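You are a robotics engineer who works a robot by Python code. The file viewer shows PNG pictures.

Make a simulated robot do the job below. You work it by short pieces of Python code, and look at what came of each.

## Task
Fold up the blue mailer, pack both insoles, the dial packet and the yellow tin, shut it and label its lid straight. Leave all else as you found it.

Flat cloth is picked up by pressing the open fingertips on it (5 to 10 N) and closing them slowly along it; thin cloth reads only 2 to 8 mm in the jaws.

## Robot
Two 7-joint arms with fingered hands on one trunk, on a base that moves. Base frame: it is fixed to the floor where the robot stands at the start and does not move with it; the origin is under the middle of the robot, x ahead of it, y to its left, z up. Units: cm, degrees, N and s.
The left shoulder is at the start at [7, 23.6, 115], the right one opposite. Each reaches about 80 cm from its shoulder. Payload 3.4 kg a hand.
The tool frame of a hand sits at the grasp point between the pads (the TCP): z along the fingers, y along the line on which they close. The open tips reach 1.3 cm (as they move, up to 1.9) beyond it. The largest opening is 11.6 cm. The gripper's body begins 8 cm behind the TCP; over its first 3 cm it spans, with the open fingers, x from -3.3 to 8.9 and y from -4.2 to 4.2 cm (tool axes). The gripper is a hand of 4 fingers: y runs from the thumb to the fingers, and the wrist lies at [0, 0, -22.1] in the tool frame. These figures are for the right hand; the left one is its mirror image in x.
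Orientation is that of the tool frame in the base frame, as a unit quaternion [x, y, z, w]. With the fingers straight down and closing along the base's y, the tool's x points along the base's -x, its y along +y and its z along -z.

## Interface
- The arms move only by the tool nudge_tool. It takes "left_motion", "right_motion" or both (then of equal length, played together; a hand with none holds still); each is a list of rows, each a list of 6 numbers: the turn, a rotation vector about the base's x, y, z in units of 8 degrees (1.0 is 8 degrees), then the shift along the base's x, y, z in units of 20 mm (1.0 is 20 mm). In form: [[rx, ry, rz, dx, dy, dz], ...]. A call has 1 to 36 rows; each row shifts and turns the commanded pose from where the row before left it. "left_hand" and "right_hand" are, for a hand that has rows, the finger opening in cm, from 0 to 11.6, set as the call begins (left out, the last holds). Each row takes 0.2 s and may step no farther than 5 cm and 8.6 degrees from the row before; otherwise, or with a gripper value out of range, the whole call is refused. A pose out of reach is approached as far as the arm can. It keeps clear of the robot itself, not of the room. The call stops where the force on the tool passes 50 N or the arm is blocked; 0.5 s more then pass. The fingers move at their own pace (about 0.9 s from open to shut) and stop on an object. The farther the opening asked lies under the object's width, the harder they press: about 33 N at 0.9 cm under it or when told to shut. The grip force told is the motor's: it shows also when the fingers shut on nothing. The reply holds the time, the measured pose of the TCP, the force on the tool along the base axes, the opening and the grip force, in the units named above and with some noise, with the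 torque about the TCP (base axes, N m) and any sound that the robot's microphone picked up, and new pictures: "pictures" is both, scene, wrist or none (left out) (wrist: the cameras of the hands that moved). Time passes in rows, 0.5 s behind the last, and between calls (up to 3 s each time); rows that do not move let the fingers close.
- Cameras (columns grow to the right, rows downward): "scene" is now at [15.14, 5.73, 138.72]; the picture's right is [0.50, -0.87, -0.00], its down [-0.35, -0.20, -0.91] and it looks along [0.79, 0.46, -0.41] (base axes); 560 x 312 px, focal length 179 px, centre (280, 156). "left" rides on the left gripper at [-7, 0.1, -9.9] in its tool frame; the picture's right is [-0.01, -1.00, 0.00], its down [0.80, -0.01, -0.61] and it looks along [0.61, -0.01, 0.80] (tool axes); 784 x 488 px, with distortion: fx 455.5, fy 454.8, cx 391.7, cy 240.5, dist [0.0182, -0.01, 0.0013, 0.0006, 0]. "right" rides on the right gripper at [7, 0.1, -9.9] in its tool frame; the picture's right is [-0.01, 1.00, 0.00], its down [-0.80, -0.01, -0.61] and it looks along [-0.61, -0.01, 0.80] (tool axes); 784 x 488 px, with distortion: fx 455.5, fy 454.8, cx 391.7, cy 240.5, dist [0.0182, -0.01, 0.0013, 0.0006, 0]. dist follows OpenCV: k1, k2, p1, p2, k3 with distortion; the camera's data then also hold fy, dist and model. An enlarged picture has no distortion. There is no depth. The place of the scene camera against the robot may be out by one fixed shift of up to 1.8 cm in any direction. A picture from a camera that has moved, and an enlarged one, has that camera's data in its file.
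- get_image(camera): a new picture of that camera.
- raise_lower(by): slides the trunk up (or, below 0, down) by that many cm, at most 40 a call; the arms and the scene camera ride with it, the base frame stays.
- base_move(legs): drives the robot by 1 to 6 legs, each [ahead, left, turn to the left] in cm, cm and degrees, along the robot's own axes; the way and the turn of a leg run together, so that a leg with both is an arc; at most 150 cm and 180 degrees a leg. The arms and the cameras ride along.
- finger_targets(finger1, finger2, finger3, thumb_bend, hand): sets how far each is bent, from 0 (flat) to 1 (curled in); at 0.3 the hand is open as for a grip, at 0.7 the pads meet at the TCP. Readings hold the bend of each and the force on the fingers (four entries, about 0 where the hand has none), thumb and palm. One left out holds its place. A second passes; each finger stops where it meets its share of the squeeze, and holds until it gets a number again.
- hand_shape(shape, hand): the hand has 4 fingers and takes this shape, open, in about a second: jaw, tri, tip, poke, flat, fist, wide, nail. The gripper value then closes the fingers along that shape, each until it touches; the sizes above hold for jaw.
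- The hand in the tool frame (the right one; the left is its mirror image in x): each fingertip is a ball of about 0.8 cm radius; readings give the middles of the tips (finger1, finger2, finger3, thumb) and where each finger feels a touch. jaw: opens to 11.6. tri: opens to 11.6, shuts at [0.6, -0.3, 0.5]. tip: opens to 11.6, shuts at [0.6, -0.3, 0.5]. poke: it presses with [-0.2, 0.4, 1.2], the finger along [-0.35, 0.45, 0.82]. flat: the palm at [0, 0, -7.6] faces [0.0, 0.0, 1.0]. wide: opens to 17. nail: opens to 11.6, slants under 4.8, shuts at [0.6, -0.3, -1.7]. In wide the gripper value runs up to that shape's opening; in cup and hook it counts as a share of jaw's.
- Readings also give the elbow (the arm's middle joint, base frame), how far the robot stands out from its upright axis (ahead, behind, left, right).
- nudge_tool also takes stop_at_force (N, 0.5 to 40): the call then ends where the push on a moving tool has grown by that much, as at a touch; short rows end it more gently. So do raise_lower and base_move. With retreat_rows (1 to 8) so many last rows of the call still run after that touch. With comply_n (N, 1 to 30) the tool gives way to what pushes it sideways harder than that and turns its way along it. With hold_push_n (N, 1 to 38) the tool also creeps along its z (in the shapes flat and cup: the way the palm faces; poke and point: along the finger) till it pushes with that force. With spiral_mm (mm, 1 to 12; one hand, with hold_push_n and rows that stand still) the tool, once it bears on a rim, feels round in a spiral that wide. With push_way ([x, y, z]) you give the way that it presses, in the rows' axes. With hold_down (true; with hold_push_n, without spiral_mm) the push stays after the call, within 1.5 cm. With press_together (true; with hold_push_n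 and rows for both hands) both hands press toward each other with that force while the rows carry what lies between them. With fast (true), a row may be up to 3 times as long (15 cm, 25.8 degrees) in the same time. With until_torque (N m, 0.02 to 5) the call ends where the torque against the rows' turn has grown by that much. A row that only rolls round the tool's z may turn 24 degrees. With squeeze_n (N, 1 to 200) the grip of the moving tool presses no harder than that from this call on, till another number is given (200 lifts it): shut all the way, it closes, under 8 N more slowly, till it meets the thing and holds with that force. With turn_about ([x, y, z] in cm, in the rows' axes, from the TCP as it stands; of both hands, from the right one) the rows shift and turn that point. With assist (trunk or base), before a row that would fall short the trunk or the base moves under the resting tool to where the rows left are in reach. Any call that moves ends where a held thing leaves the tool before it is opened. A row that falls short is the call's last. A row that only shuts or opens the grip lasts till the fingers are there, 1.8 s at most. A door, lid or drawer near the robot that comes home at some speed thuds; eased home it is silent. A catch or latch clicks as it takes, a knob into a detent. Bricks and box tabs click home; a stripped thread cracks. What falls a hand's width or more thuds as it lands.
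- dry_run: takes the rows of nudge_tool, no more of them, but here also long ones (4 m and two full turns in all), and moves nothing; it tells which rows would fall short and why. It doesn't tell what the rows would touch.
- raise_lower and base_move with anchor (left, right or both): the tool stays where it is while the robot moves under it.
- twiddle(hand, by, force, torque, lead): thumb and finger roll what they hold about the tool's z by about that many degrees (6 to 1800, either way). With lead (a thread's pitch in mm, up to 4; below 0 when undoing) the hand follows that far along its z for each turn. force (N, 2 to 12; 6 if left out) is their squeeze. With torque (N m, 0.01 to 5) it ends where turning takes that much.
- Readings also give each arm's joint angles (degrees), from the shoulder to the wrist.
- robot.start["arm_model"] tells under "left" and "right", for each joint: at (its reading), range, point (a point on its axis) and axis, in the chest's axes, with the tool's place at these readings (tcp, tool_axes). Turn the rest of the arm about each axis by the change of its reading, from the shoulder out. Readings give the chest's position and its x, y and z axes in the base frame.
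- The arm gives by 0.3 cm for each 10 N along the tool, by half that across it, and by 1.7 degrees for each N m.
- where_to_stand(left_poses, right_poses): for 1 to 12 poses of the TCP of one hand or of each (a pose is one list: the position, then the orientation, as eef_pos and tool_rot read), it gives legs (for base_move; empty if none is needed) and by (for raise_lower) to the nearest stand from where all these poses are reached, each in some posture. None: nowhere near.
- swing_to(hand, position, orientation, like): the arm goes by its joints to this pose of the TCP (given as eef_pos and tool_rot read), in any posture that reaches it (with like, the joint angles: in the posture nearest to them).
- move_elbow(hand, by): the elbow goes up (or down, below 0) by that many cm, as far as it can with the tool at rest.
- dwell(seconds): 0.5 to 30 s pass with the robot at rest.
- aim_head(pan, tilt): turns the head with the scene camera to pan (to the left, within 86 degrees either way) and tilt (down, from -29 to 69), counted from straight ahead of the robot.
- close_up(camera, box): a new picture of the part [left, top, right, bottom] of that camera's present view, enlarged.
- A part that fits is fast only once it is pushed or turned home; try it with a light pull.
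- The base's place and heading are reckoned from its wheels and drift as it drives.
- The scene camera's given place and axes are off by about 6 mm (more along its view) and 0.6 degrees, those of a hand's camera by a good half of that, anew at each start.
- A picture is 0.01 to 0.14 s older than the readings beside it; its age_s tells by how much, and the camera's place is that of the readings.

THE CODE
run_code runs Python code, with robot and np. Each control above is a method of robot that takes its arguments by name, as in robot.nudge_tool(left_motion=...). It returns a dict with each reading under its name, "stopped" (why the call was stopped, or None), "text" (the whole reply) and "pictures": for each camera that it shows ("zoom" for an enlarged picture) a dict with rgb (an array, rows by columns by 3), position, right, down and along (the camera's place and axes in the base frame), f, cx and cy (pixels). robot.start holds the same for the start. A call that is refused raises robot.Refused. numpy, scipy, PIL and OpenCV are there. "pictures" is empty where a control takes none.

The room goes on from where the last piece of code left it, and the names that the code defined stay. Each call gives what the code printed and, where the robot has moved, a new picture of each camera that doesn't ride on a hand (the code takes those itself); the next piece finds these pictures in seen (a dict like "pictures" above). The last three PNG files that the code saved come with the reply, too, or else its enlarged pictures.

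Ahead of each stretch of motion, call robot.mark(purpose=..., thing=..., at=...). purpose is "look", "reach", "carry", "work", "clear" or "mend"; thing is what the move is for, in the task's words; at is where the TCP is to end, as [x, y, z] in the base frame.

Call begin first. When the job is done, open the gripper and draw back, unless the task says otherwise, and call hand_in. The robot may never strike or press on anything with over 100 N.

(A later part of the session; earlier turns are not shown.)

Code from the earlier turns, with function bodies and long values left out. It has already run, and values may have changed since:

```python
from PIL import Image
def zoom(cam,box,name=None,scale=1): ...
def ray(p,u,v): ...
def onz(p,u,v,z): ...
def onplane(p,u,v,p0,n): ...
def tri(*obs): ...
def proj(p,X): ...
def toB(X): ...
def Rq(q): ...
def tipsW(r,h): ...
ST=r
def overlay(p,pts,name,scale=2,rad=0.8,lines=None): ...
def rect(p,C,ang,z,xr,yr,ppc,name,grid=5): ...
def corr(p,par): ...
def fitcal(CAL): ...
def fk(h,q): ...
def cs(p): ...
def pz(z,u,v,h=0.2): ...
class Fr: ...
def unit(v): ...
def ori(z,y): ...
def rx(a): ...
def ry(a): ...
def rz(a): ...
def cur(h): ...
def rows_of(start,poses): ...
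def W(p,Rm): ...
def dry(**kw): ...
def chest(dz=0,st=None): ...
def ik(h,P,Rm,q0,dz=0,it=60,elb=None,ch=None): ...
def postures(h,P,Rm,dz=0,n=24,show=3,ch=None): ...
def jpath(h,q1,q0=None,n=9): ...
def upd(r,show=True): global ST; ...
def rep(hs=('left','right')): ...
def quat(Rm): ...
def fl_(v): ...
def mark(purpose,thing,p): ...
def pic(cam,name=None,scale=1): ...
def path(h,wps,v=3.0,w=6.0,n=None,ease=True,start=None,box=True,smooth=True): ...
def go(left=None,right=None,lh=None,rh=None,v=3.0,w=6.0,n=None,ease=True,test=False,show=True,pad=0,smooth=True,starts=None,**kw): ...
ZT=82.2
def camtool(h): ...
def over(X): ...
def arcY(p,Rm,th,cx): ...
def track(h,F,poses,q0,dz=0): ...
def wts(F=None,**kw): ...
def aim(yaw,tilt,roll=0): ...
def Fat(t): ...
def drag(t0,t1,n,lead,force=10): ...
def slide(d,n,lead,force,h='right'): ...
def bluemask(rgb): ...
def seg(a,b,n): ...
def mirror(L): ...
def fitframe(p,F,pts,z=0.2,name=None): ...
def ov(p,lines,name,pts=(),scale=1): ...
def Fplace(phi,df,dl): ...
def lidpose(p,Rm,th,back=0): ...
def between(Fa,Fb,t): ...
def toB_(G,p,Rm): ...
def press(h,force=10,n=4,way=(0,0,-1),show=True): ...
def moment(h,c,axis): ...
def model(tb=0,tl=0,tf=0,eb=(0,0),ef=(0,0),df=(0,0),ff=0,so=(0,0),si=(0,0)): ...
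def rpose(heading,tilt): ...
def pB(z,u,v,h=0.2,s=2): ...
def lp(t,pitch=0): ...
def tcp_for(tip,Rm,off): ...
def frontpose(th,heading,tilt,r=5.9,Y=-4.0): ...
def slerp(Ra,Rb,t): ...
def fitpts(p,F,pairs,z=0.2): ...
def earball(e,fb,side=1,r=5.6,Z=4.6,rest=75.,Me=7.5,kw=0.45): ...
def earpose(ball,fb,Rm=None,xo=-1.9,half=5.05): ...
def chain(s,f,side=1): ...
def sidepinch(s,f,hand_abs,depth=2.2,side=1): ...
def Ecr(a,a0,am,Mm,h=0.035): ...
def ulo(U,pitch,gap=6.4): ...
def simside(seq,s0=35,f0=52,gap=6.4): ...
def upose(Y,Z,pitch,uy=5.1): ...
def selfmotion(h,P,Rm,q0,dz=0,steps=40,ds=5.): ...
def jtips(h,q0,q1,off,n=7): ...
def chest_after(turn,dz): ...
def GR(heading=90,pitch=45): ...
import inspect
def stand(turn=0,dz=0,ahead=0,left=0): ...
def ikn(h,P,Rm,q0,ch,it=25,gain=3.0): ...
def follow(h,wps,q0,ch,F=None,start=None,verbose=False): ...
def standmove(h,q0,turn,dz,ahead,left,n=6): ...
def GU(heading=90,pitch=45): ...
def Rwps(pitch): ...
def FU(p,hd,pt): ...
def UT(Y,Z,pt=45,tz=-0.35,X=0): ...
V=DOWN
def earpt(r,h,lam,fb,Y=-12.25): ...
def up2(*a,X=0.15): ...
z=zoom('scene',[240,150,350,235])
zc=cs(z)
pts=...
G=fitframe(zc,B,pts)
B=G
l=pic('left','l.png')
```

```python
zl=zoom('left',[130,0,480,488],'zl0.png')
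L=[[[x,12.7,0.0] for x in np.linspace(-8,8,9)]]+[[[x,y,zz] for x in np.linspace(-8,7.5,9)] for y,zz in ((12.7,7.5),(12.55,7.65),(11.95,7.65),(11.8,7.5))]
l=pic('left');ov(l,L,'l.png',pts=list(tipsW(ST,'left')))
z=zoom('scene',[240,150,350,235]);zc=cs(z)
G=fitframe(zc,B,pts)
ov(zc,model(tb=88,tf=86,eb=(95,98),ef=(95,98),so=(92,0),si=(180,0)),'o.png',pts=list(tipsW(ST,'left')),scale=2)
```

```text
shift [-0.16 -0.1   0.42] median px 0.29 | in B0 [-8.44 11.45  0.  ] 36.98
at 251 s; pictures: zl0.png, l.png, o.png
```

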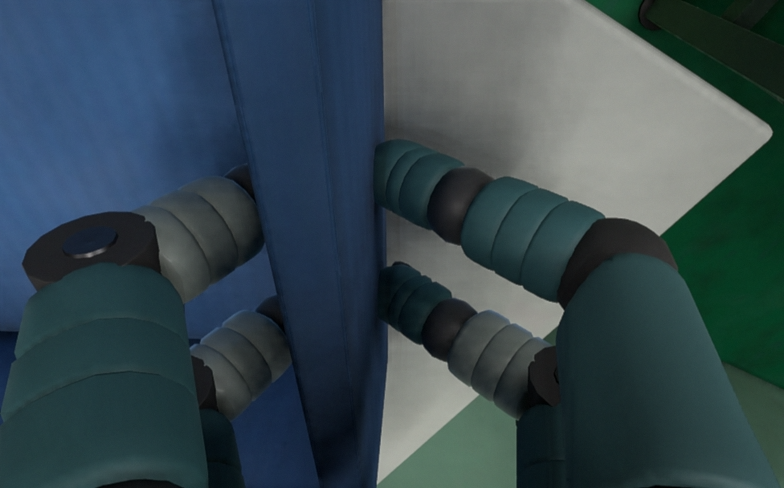

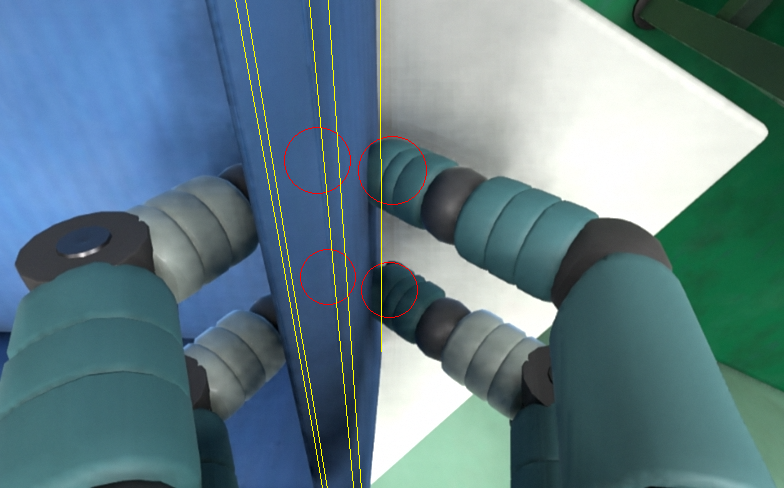

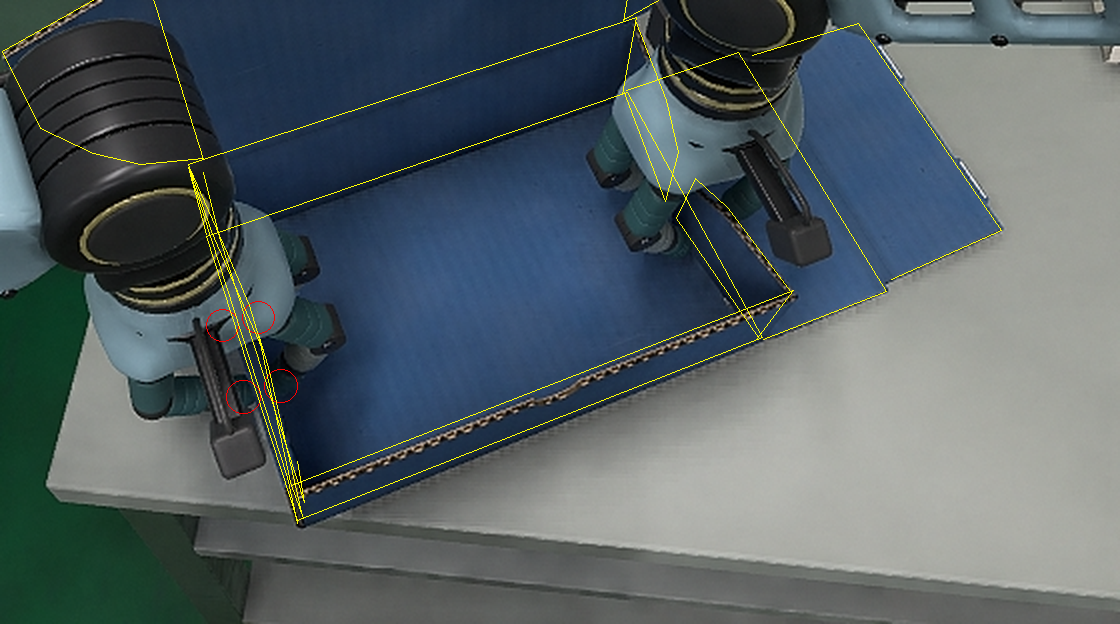

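```python
upd(robot.finger_targets(finger1=0.575,finger2=0.575,hand='left'))
print(ST['left_fingertips'],ST['left_bend']);print(B.b(tipsW(ST,'left')))
l=pic('left','l.png')
```

```text
t 251.6 stopped: None | chest z 128.87
left tcp [-0.28 13.3   1.4 ] z [ 0.   -0.03 -1.  ] y [ 0.   -1.    0.03] F [0.4  1.28 1.3 ] gap 2.13 grip 2.0 ff [0.4, 0.5, 1.1, 0.0, 1.0, 0.0] q [ 34.  35. -72. 107.  43. -85.  -2.]
right tcp [ -0.58 -11.27   1.84] z [-0.  0. -1.] y [-0.  1.  0.] F [ 0.65 -0.48  2.3 ] gap 0.0 grip 6.5 ff [6.6, 5.7, 6.2, 0.1, 7.2, 0.1] q [  78.   31. -116.   90.   78.  -58.  -46.]
   > left_touch: [[-1.93, 2.95, 0.17], [1.72, 2.79, 0.27], [1.92, 0.65, -0.17], [-1.92, 0.72, -0.12]]
   > right_touch: [[1.67, 0.36, 0.5], [-1.79, 0.21, 0.35], [-1.92, -0.22, 0.55], [1.91, -0.19, 0.41]]
[[-1.89, 3.61, 0.17], [1.85, 3.59, 0.12], [1.81, -0.1, -0.14], [-1.9, -0.02, -0.09]] [0.51, 0.51, 0.75, 0.82]
[[-2.17  9.68  1.32]
 [ 1.57  9.7   1.38]
 [ 1.52 13.4   1.54]
 [-2.18 13.32  1.49]]
at 252 s; pictures: scene, l.png
```

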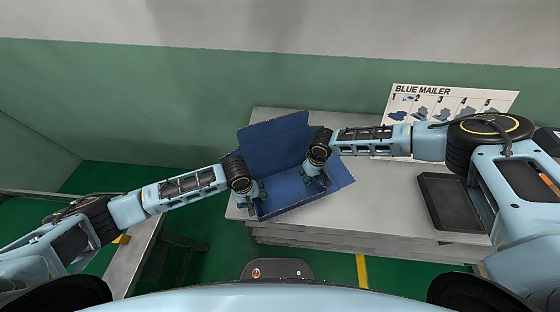

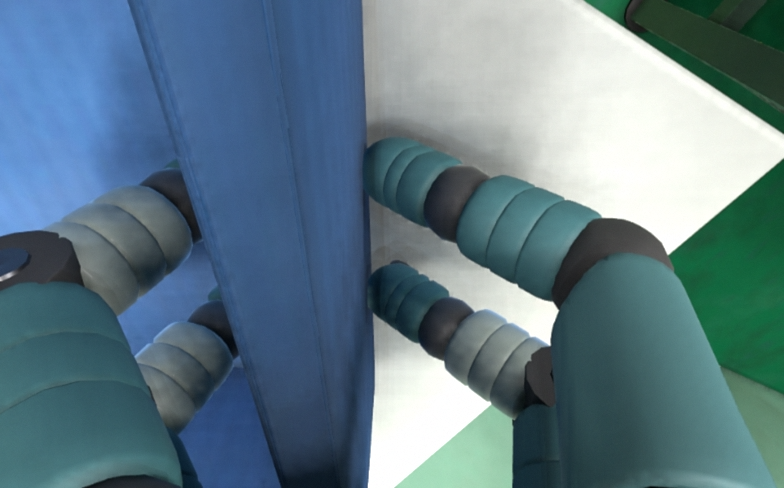

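```python
B=G
print(B.b(cur('right')[0]),B.b(cur('left')[0]))
mark('work','blue mailer',[-0.3,-8.7,1.1])
go(right=[([-0.4,-10.3,1.75],V),([-0.3,-8.7,1.45],V)],rh=11.6,n=5,show=False)
press('right',22,n=5)
z=zoom('scene',[240,150,350,235]);zc=cs(z)
G=fitframe(zc,B,pts)
Image.fromarray(z['rgb']).resize((1120,624),Image.LANCZOS).save('z1.png');l=pic('left','l.png')
```

```text
[ -0.5  -11.17   1.84] [-0.03 13.39  1.4 ]
t 254.9 stopped: None | chest z 128.99
left tcp [-0.07 13.3   1.22] z [ 0.   -0.03 -1.  ] y [-0.   -1.    0.03] F [ 2.29 -1.81  0.7 ] gap 0.8 grip 5.2 ff [3.1, 2.6, 1.8, 0.0, 2.0, 0.1] q [ 34.  34. -72. 107.  43. -85.  -3.]
right tcp [-0.28 -8.65  1.12] z [ 0.  0. -1.] y [0. 1. 0.] F [-3.02 -1.25 23.5 ] gap 11.55 grip 0.0 ff [5.5, 5.2, 6.8, 0.1, 5.9, 0.0] q [  76.   27. -115.   89.   77.  -59.  -43.]
   > left_touch: [[-1.88, 1.59, 0.21], [1.91, 1.62, 0.21], [1.89, 0.55, -0.12], [-1.79, 0.5, -0.08]]
   > right_touch: [[1.91, 6.75, 0.99], [-1.87, 6.74, 1.06], [-1.91, -6.7, 1.01], [1.9, -6.59, 1.02]]
   > right joints allow a turn about the tool's z of: [220.0, -130.0]
shift [ 0.01 -0.04  0.12] median px 0.19 | in B0 [-8.41 11.42  0.  ] 37.11
at 255 s; pictures: scene, z1.png, l.png
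```

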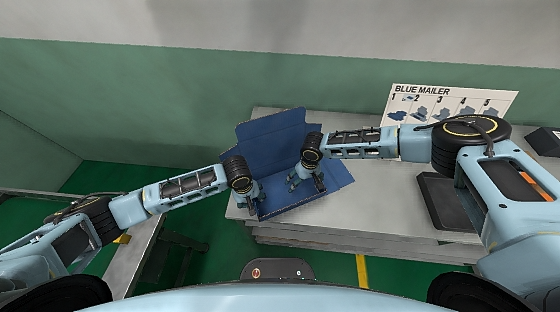

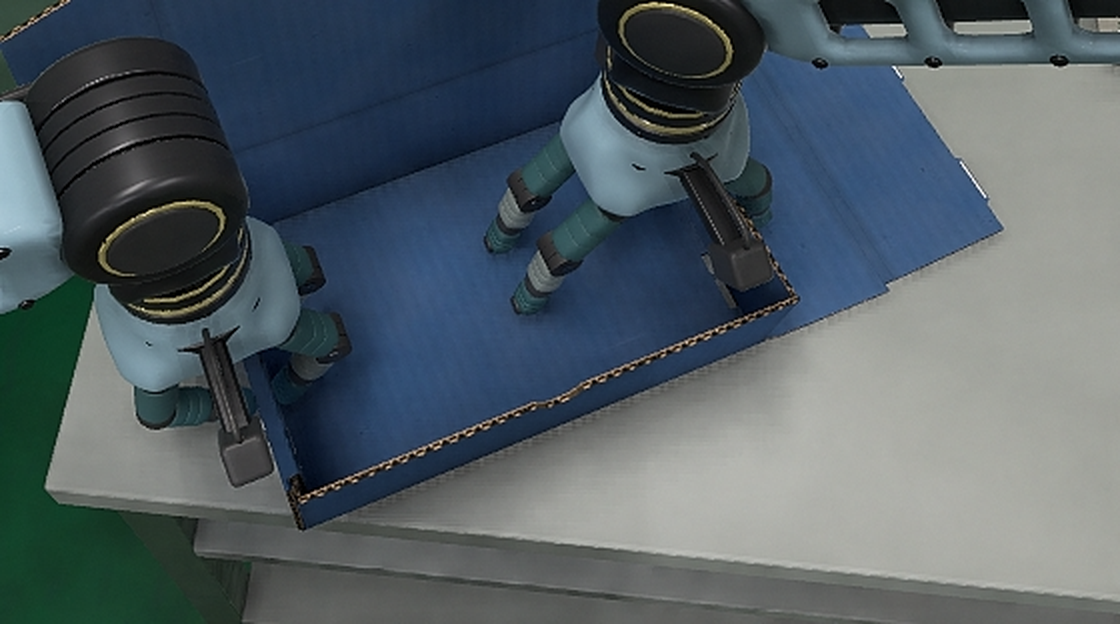

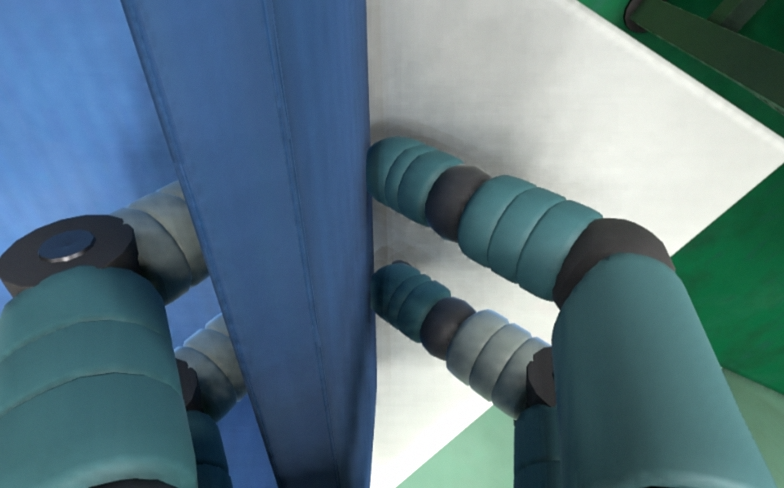

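```python
B=G
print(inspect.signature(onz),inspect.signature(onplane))
for nm,uv in (('inner edge',[(121,3),(178,178),(274,485)]),('strip inner crease',[(137,3),(186,160)]),('strip outer crease',[(262,3),(290,200),(322,440)]),('outer top',[(275,3),(302,200)])):
    for zz in (7.5,7.9):
        print(nm,zz,[B.b(onz(l,u,v,ZT+zz))[:2].round(2).tolist() for u,v in uv])
print('outer bottom',[B.b(onz(l,u,v,ZT+0.1))[:2].round(2).tolist() for u,v in ((366,3),(372,250),(375,350))])
zz=zoom('scene',[258,203,282,227],'z2.png',2)
print(B.b(tipsW(ST,'left')))
```

```text
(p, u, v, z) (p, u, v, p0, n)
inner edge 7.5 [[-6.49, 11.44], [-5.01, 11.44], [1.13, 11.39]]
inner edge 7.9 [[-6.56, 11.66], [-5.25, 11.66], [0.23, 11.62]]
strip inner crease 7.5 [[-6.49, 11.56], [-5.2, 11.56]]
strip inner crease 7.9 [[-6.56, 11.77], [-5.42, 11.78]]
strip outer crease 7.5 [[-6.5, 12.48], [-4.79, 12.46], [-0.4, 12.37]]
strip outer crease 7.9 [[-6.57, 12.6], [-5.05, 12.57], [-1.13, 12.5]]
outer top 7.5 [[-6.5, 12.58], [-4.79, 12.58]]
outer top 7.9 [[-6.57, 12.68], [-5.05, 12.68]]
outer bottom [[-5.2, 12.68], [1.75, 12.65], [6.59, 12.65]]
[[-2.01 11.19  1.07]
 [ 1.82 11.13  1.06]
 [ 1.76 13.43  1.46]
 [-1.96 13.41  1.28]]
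at 255 s; pictures: z2.png
```

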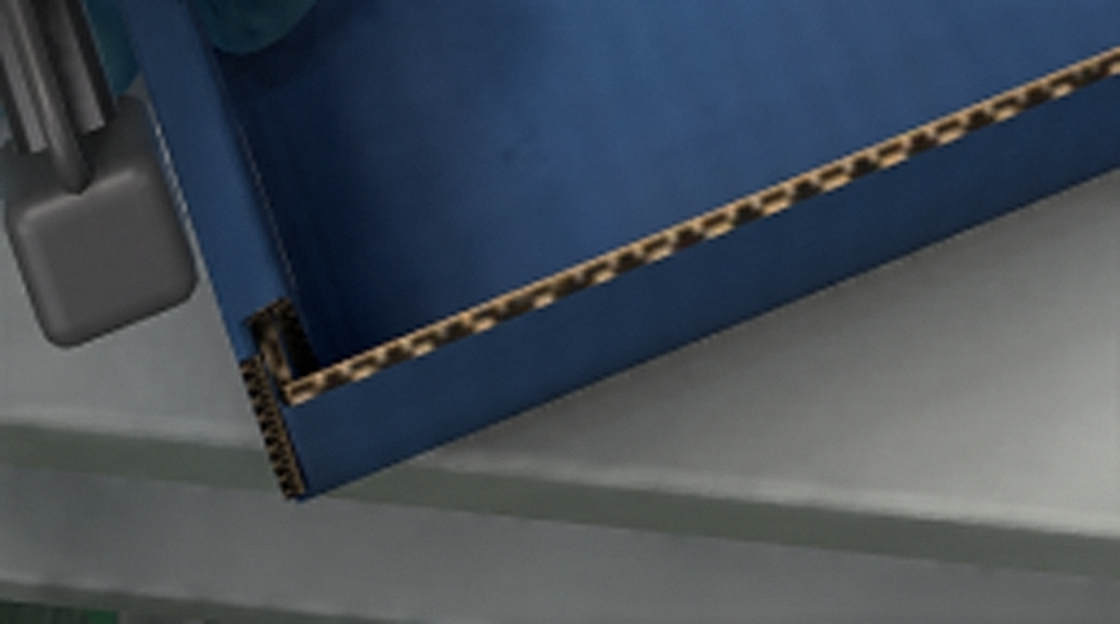

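```python
LV=aim(-90,0,0)
mark('work','blue mailer',[0,12.0,6.75])
go(left=[([-0.05,12.15,1.9],aim(-90,1.5,0)),([0,11.95,3.5],aim(-90,1,0)),([0,11.95,6.75],LV)],lh=1.4,squeeze_n=8,v=0.9,pad=1)
print(B.b(tipsW(ST,'left')))
z=zoom('scene',[240,150,350,235],'z1.png',2);l=pic('left','l.png')
```

```text
t 258.6 stopped: None | chest z 128.99
left tcp [-0.1  11.96  6.84] z [ 0.   -0.01 -1.  ] y [-0.   -1.    0.01] F [ 0.14  0.43 -1.  ] gap 1.33 grip 0.0 ff [1.9, 1.1, 1.5, 0.1, 2.1, 0.0] q [ 39.  32. -69. 112.  47. -95.   1.]
right tcp [-0.31 -8.6   1.14] z [ 0.01 -0.   -1.  ] y [ 0.01  1.   -0.  ] F [-0.88 -3.48 22.4 ] gap 11.64 grip 0.1 ff [5.4, 6.1, 4.7, 0.0, 6.4, 0.0] q [  76.   27. -115.   89.   76.  -59.  -43.]
   > left_touch: [[-1.93, 0.97, 0.73], [1.84, 1.02, 0.88], [1.97, -0.95, 0.41], [-1.78, -0.77, 0.38]]
   > right_touch: [[1.96, 6.62, 0.94], [-1.87, 6.67, 1.01], [-1.85, -6.65, 1.0], [1.91, -6.54, 1.02]]
   > left joints allow a turn about the tool's z of: [190.0, -220.0]
[[-2.08 10.43  6.26]
 [ 1.78 10.43  6.44]
 [ 1.73 13.47  6.32]
 [-1.88 13.39  6.32]]
at 259 s; pictures: scene, z1.png, l.png
```

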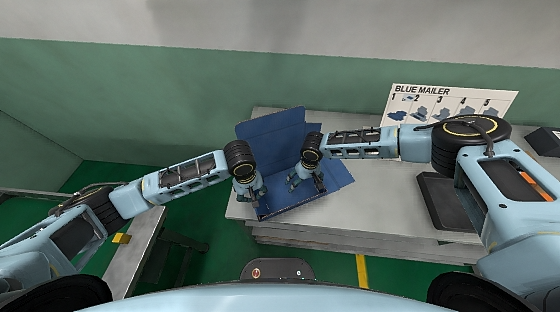

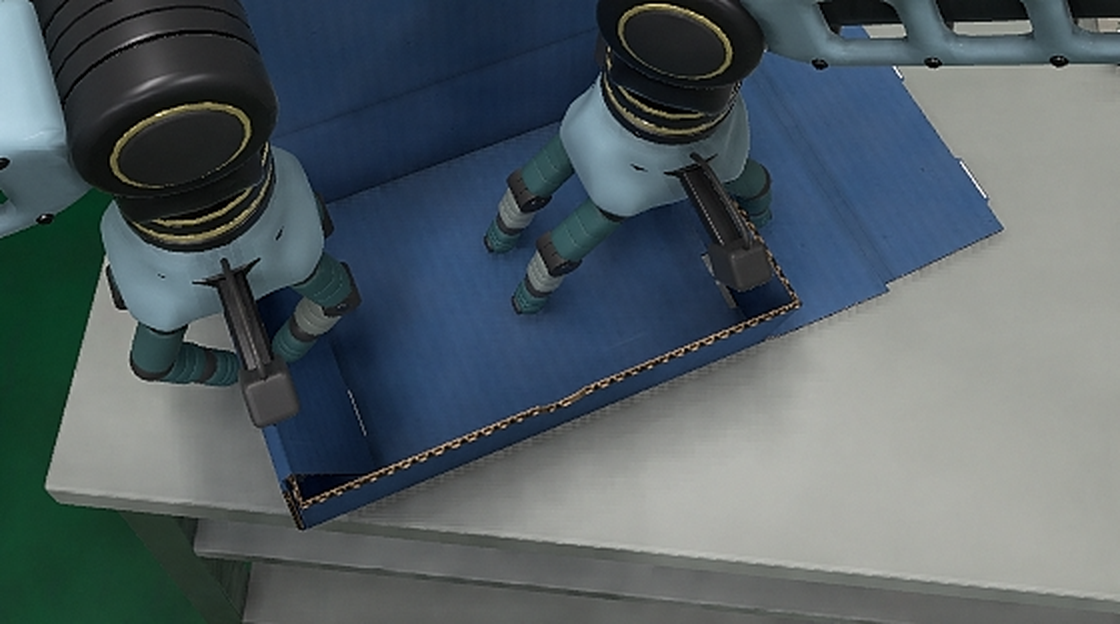

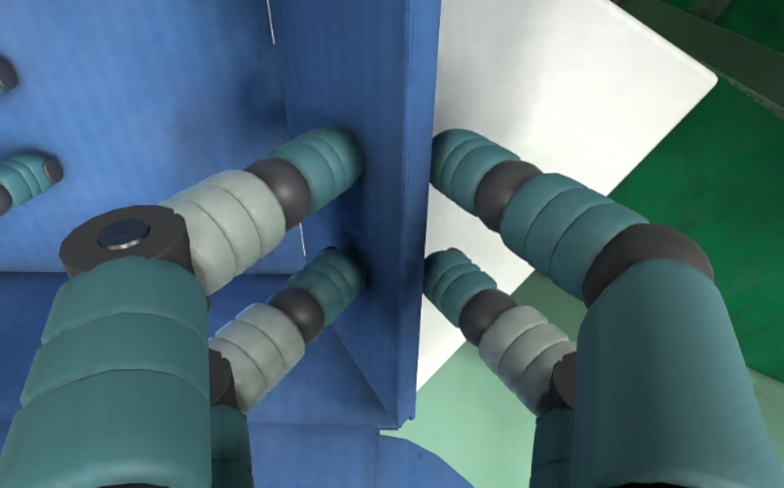

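```python
def brow(dx=0,dy=0,dz=0,rx_=0,ry_=0,rz_=0): return fl_(B.R@np.array([rx_,ry_,rz_])/8)+fl_(B.R@np.array([dx,dy,dz])/2)
mark('work','blue mailer',[0,12.25,6.0])
upd(robot.nudge_tool(left_motion=[brow(0,0.14,-0.08)]*2+[brow(0,0,-0.16)]*6+[brow()]*3,left_hand=0,squeeze_n=28,stop_at_force=36))
print(B.b(tipsW(ST,'left')))
z=zoom('scene',[240,150,350,235],'z1.png',2);l=pic('left','l.png')
```

```text
t 261.0 stopped: None | chest z 128.96
left tcp [-0.06 12.26  6.54] z [ 0. -0. -1.] y [-0. -1.  0.] F [ 0.82  2.13 20.4 ] gap 1.33 grip 28.3 ff [27.0, 26.9, 28.0, 0.0, 27.4, 0.0] q [ 38.  32. -69. 111.  47. -94.   0.]
right tcp [-0.32 -8.56  1.14] z [ 0.01 -0.   -1.  ] y [ 0.01  1.   -0.  ] F [ 1.58 -1.96 21.3 ] gap 11.54 grip 0.0 ff [4.0, 6.3, 4.8, 0.0, 6.3, 0.0] q [  76.   27. -115.   88.   76.  -59.  -43.]
   > left_touch: [[-1.94, 0.74, 0.47], [1.92, 0.61, 0.51], [1.87, -0.56, 0.36], [-1.79, -0.56, 0.26]]
   > right_touch: [[1.97, 6.62, 1.0], [-1.92, 6.62, 1.0], [-1.88, -6.56, 1.05], [1.91, -6.62, 1.02]]
   > left joints allow a turn about the tool's z of: [190.0, -220.0]
[[-1.98 11.25  6.2 ]
 [ 1.84 11.15  6.27]
 [ 1.82 13.38  6.3 ]
 [-1.82 13.4   6.24]]
at 261 s; pictures: scene, z1.png, l.png
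```

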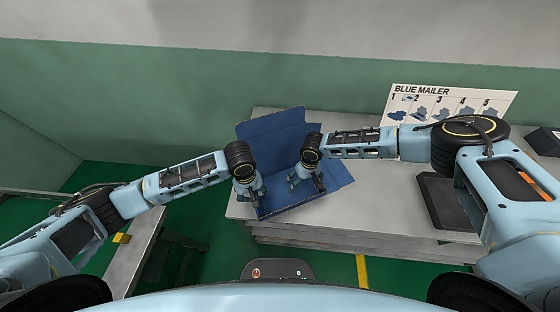

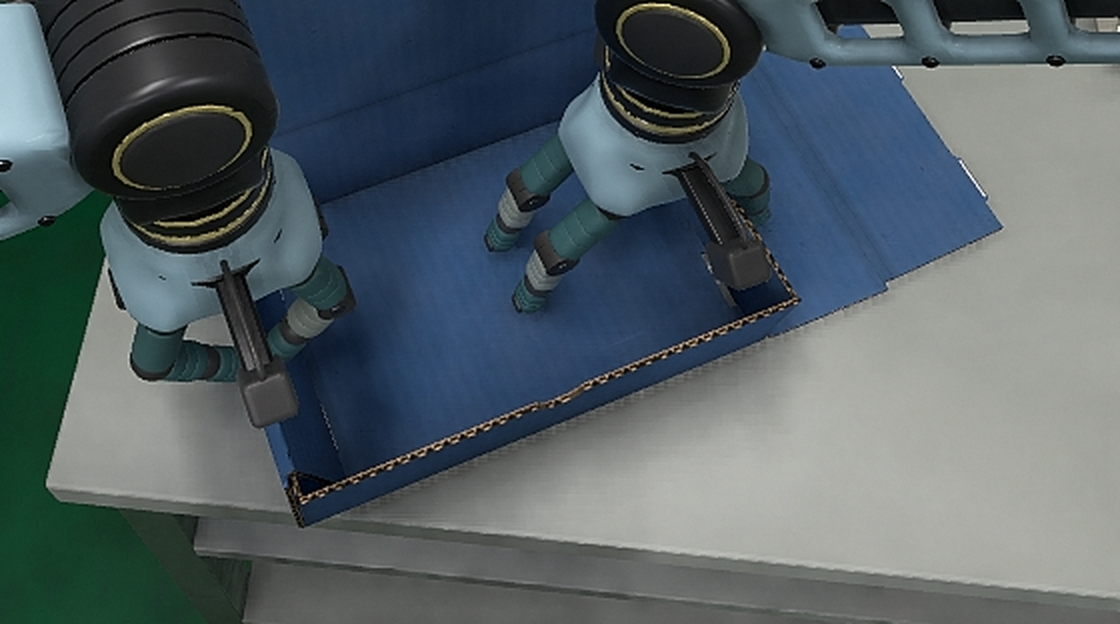

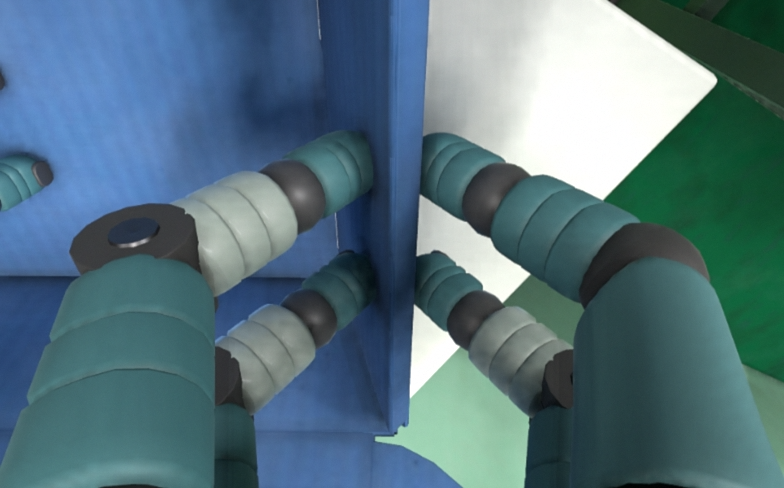

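```python
def roll_rows(h,deg,n,c,dz=0.,dy=0.):
    """turn the hand about the box's X axis through point c (box frame)"""
    P,Rm=cur(h);p=B.b(P);Rb=B.R.T@Rm;c=np.array(c,float)
    ps=[W(c+rx(deg*t)@(p-c)+[0,dy*t,dz*t],rx(deg*t)@Rb) for t in np.arange(1,n+1)/n]
    return rows_of(cur(h),ps)
print((rx(-12)@LV)[:,2],aim(-90,12,0)[:,2])
mark('work','blue mailer',[0,12.35,6.6])
upd(robot.nudge_tool(left_motion=roll_rows('left',-12,4,[0,12.27,6.2],dz=0.6)+[brow()]*2,stop_at_force=36))
print(B.b(tipsW(ST,'left')))
z=zoom('scene',[240,150,350,235],'z1.png',2);l=pic('left','l.png')
```

```text
[ 0.   -0.21 -0.98] [ 0.   -0.21 -0.98]
t 262.5 stopped: None | chest z 129.01
left tcp [-0.14 12.35  6.59] z [ 0.   -0.21 -0.98] y [-0.   -0.98  0.21] F [-0.44  1.41  4.4 ] gap 1.34 grip 28.7 ff [25.3, 24.8, 26.7, 0.0, 27.4, 0.0] q [ 33.  42. -66. 118.  47. -81.  -2.]
right tcp [-0.3  -8.56  1.15] z [ 0.  0. -1.] y [0.01 1.   0.  ] F [-0.75 -2.2  20.6 ] gap 11.56 grip 0.0 ff [6.5, 5.1, 4.3, 0.0, 5.7, 0.0] q [  76.   27. -115.   88.   77.  -59.  -43.]
   > left_touch: [[-1.86, 0.74, 0.41], [1.96, 0.83, 0.43], [1.84, -0.53, 0.24], [-1.77, -0.51, 0.37]]
   > right_touch: [[1.9, 6.56, 1.12], [-1.94, 6.64, 1.11], [-1.88, -6.65, 0.98], [1.99, -6.58, 1.0]]
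   > left joints allow a turn about the tool's z of: [200.0, -220.0]
[[-1.95 11.1   6.4 ]
 [ 1.76 11.12  6.48]
 [ 1.84 13.13  6.23]
 [-1.91 13.22  6.31]]
at 263 s; pictures: scene, z1.png, l.png
```

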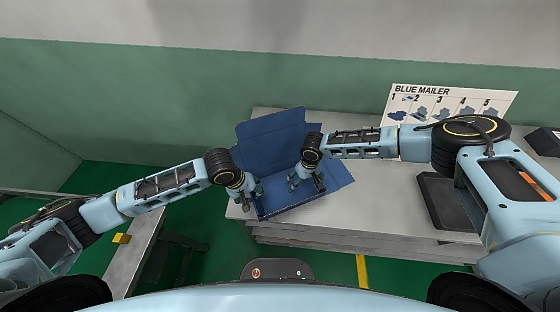

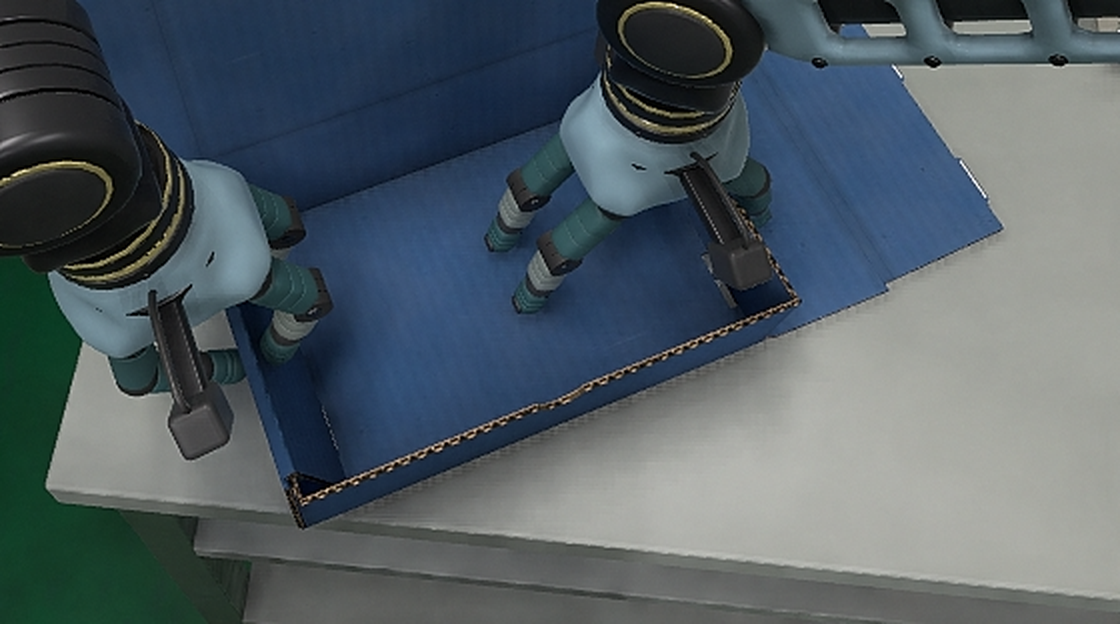

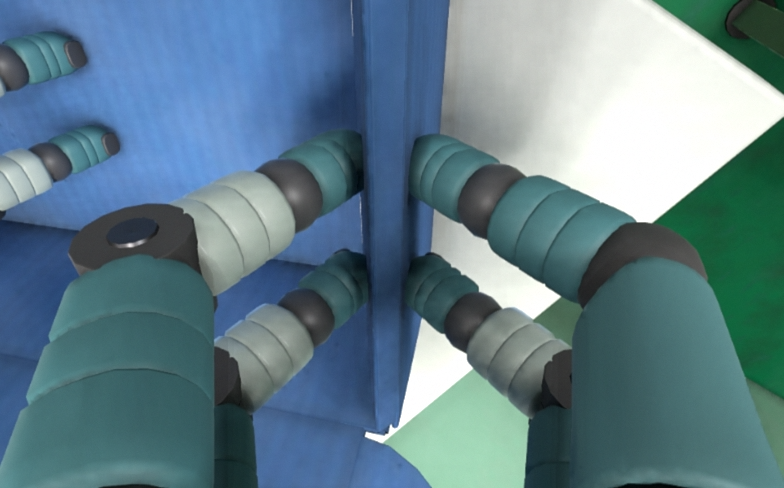

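```python
mark('work','blue mailer',[0,12.35,3.2])
upd(robot.nudge_tool(left_motion=[brow()]+[brow(0,0.005,-0.25)]*16+[brow()]*2,left_hand=0,squeeze_n=12,stop_at_force=38))
print(B.b(tipsW(ST,'left')))
z=zoom('scene',[240,150,350,235],'z1.png',2);l=pic('left','l.png')
```

```text
t 265.0 stopped: stopped in row 10 (left hand): the force on the tool changed by as much as was asked; the commanded pose now lies on the row's line, as far along as the tool got | chest z 128.9
left tcp [-0.1  12.46  6.42] z [ 0.01 -0.22 -0.97] y [-0.01 -0.97  0.22] F [-2.65  2.44  8.4 ] gap 1.44 grip 11.9 ff [10.6, 10.0, 12.2, 0.0, 11.5, 0.0] q [ 32.  42. -65. 118.  46. -80.  -3.]
right tcp [-0.33 -8.59  1.15] z [ 0.01 -0.   -1.  ] y [ 0.01  1.   -0.  ] F [ 0.25 -2.75 24.7 ] gap 11.61 grip 0.1 ff [6.7, 6.5, 5.1, 0.0, 6.7, 0.0] q [  76.   27. -115.   88.   76.  -59.  -43.]
   > left_touch: [[-1.9, 0.8, 0.41], [1.98, 0.77, 0.39], [1.86, -0.43, 0.27], [-1.88, -0.41, 0.36]]
   > right_touch: [[1.9, 6.58, 0.95], [-1.96, 6.57, 1.08], [-1.86, -6.59, 1.1], [1.93, -6.58, 1.01]]
   > left joints allow a turn about the tool's z of: [210.0, -220.0]
   > stopped in row 10 (left hand): the force on the tool changed by as much as was asked; the commanded pose now lies on the row's line, as far along as the tool got
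[[-2.06 11.05  6.24]
 [ 1.76 11.11  6.32]
 [ 1.89 13.23  6.06]
 [-2.01 13.31  5.98]]
at 265 s; pictures: scene, z1.png, l.png
```

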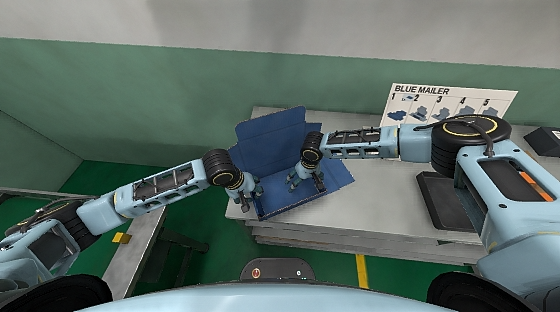

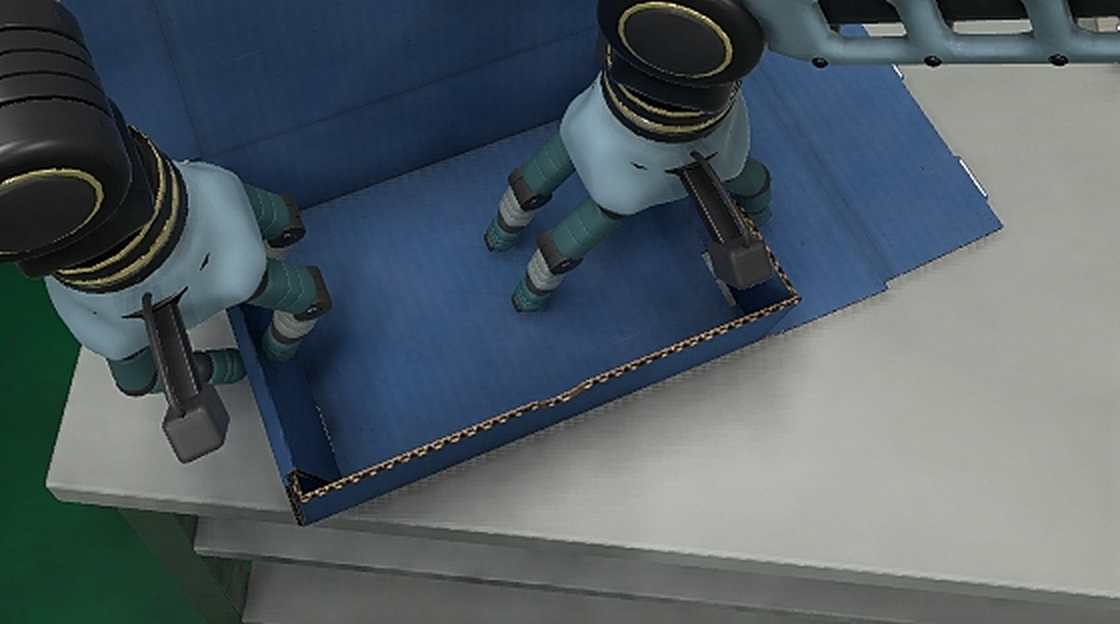

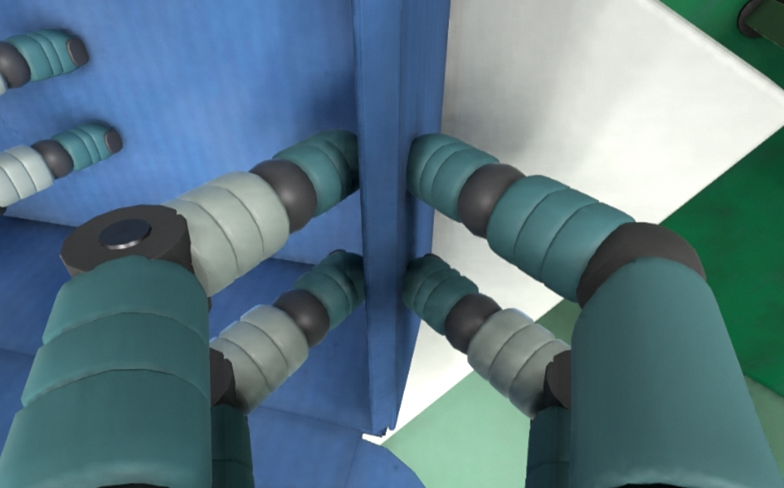

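```python
R12=aim(-90,12,0)
mark('work','blue mailer',[0,12.35,3.85])
go(left=[([-0.05,12.05,6.3],R12),([0,11.85,5.2],R12),([0,11.8,3.9],R12)],lh=2.0,squeeze_n=8,v=0.7,show=False);rep(('left',))
upd(robot.nudge_tool(left_motion=[brow(0,0.17,0)]*3+[brow()]*5,left_hand=0,squeeze_n=16))
print(B.b(tipsW(ST,'left')))
z=zoom('scene',[240,150,350,235],'z1.png',2);l=pic('left','l.png')
```

```text
t 266.7 stopped: None | chest z 128.92
left tcp [ 0.26 11.93  3.79] z [-0.   -0.2  -0.98] y [ 0.   -0.98  0.2 ] F [1.16 8.92 4.4 ] gap 2.08 grip 7.1 ff [1.5, 1.7, 5.7, 0.1, 5.9, 0.1] q [ 32.  39. -67. 112.  45. -78.  -4.]
   > left_touch: [[-1.84, 0.77, 0.26], [1.84, 0.71, 0.33], [1.87, -0.95, 0.37], [-1.94, -1.03, 0.5]]
   > right_touch: [[1.9, 6.58, 1.05], [-1.91, 6.6, 1.09], [-1.87, -6.6, 0.98], [1.73, -6.63, 1.06]]
   > left joints allow a turn about the tool's z of: [210.0, -220.0]
t 268.5 stopped: None | chest z 128.95
left tcp [ 0.25 12.15  3.59] z [-0.   -0.2  -0.98] y [ 0.   -0.98  0.2 ] F [ 0.25  3.11 -0.5 ] gap 1.7 grip 15.6 ff [8.5, 8.4, 10.7, 0.0, 9.2, 0.1] q [ 31.  40. -67. 113.  45. -77.  -4.]
right tcp [-0.27 -8.58  1.12] z [ 0. -0. -1.] y [ 0.01  1.   -0.  ] F [-1.66 -2.85 21.6 ] gap 11.57 grip 0.1 ff [5.7, 5.8, 4.5, 0.0, 5.6, 0.1] q [  76.   27. -115.   89.   76.  -59.  -43.]
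   > left_touch: [[-1.87, 0.35, 0.08], [1.85, 0.38, 0.09], [1.92, -0.62, 0.36], [-1.92, -0.64, 0.35]]
   > right_touch: [[1.91, 6.57, 0.99], [-1.91, 6.62, 1.11], [-1.93, -6.58, 1.13], [1.92, -6.58, 1.1]]
   > left joints allow a turn about the tool's z of: [210.0, -220.0]
[[-1.61 11.18  3.48]
 [ 2.18 11.22  3.56]
 [ 2.15 13.22  3.12]
 [-1.64 13.16  3.11]]
at 269 s; pictures: scene, z1.png, l.png
```

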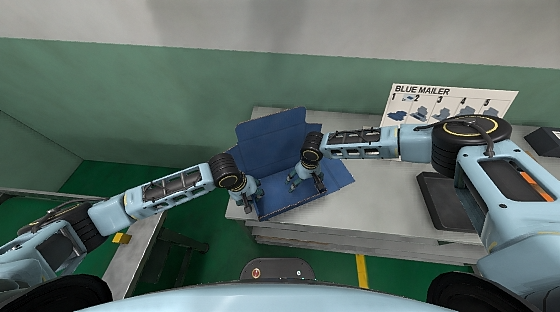

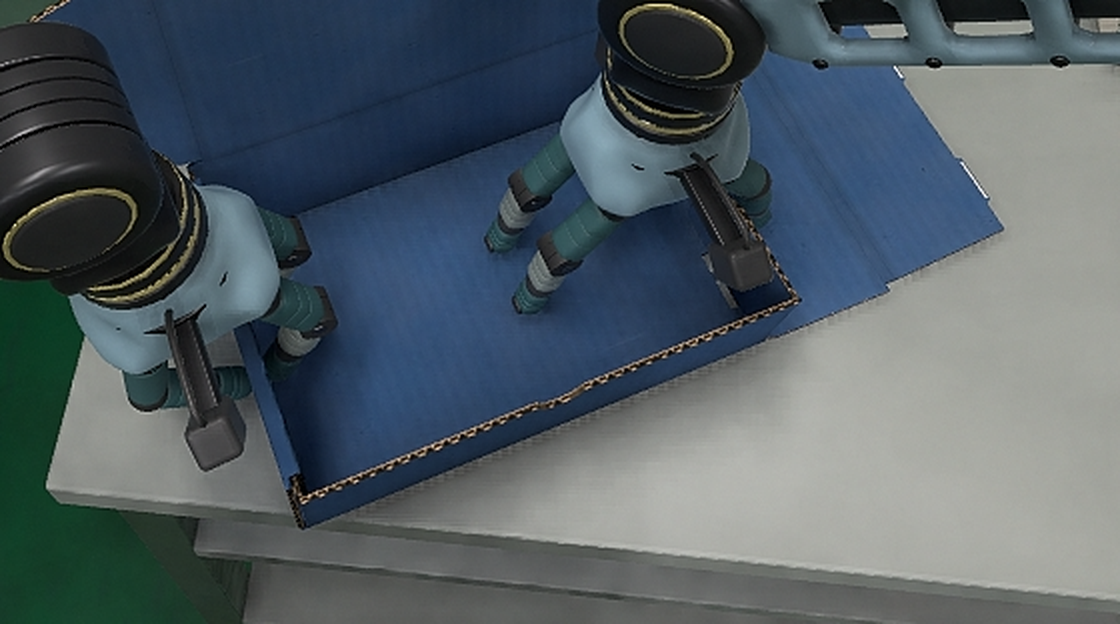

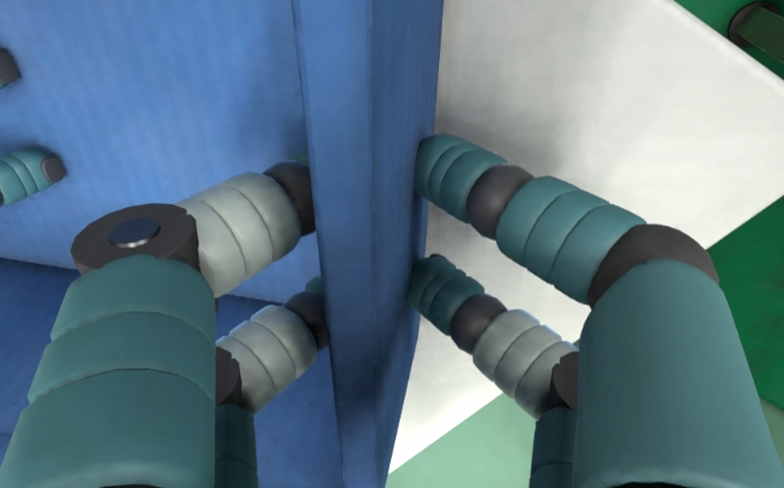

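```python
mark('work','blue mailer',[0.25,12.1,3.2])
upd(robot.nudge_tool(left_motion=roll_rows('left',22,8,[0.25,12.22,3.3],dz=-0.9)+[brow()]*2,stop_at_force=38))
print(ST['text'][-600:]);print(B.b(tipsW(ST,'left')))
z2=zoom('scene',[258,203,282,227],'z2.png',2);l=pic('left','l.png')
```

```text
t 271.6 stopped: None | chest z 128.93
left tcp [ 0.25 12.09  3.25] z [-0.    0.17 -0.99] y [ 0.   -0.99 -0.17] F [ 0.68  2.13 16.7 ] gap 1.86 grip 16.2 ff [11.0, 11.1, 12.4, 0.0, 11.4, 0.0] q [  40.   24.  -73.   98.   45. -100.   -1.]
right tcp [-0.28 -8.58  1.09] z [ 0.  0. -1.] y [0.01 1.   0.  ] F [-1.55 -0.73 22.7 ] gap 11.43 grip 0.0 ff [6.2, 5.7, 7.1, 0.0, 3.8, 0.0] q [  76.   27. -115.   88.   76.  -59.  -43.]
   > left_touch: [[-1.91, 0.25, 0.17], [1.91, 0.2, 0.02], [1.86, -0.66, 0.04], [-1.92, -0.72, 0.17]]
   > right_touch: [[1.91, 6.68, 1.04], [-1.9, 6.6, 0.99], [-1.96, -6.6, 0.98], [1.85, -6.62, 1.03]]
   > left joints allow a turn about the tool's z of: [180.0, -210.0]
 6.53, 0.45], [-1.89, -6.58, 0.52], [1.88, -6.63, 0.4]]
right_touch: [[1.91, 6.68, 1.04], [-1.9, 6.6, 0.99], [-1.96, -6.6, 0.98], [1.85, -6.62, 1.03]]
right_joint angles: [76.1, 26.9, -115.1, 88.4, 76.3, -58.7, -43.3]
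right_elbow: [41.31, 59.96, 121.53]
left joints allow a turn about the tool's z of: [180.0, -210.0]
trunk travel left (down, up): [-79.7, 14.3]
robot x, y, heading: [-0.86, 78.76, 22.5]
stands out: [49.0, 26.3, 38.8, 41.1]
chest position: [-0.79, 78.87, 128.93]
chest axes: [[0.9238, 0.3828, 0.0012], [-0.3828, 0.9238, -0.0003], [-0.0013, -0.0002, 1.0]]
head pan, tilt: [-0.1, 56.1]
[[-1.6  11.42  3.13]
 [ 2.12 11.45  3.12]
 [ 2.14 13.32  3.16]
 [-1.63 13.4   3.28]]
at 272 s; pictures: scene, z2.png, l.png
```

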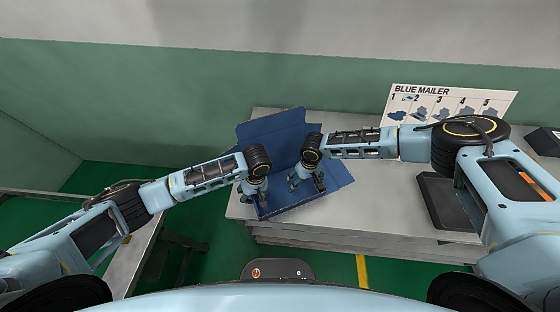

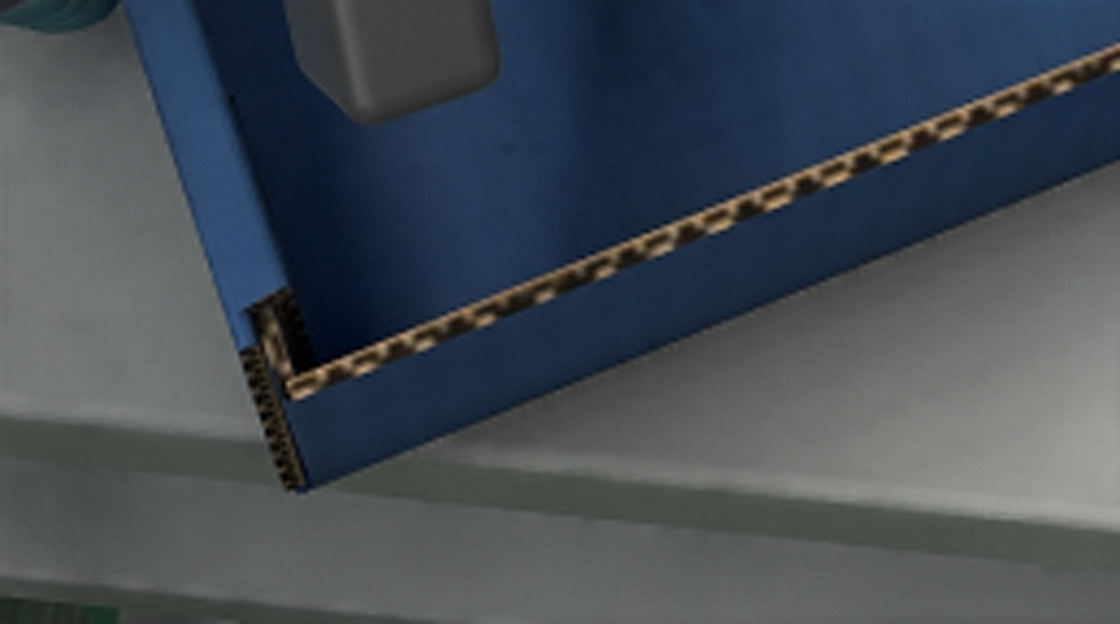

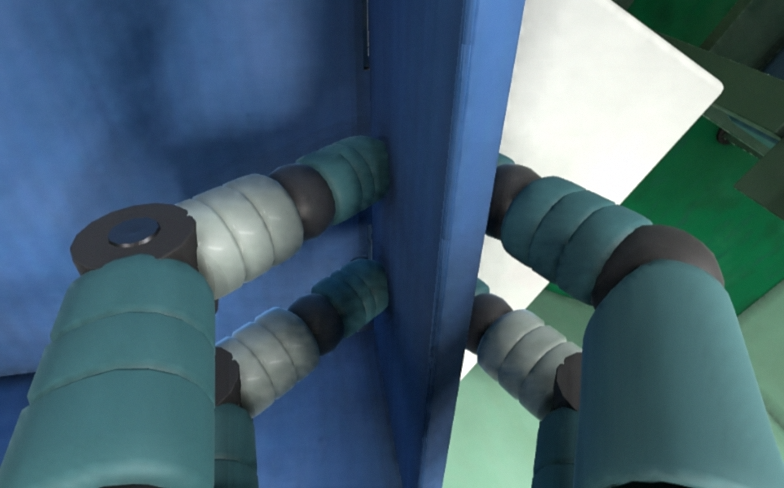

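```python
def bright(z,name,g=0.55,scale=1.4):
    a=(255*(z['rgb']/255.)**g).astype(np.uint8);im=Image.fromarray(a);im.resize((int(im.width*scale),int(im.height*scale)),Image.LANCZOS).save(name)
za=zoom('left',[305,0,435,81]);bright(za,'za.png')
zb=zoom('left',[305,205,435,286]);bright(zb,'zb.png')
```

```text
at 272 s; pictures: za.png, zb.png
```

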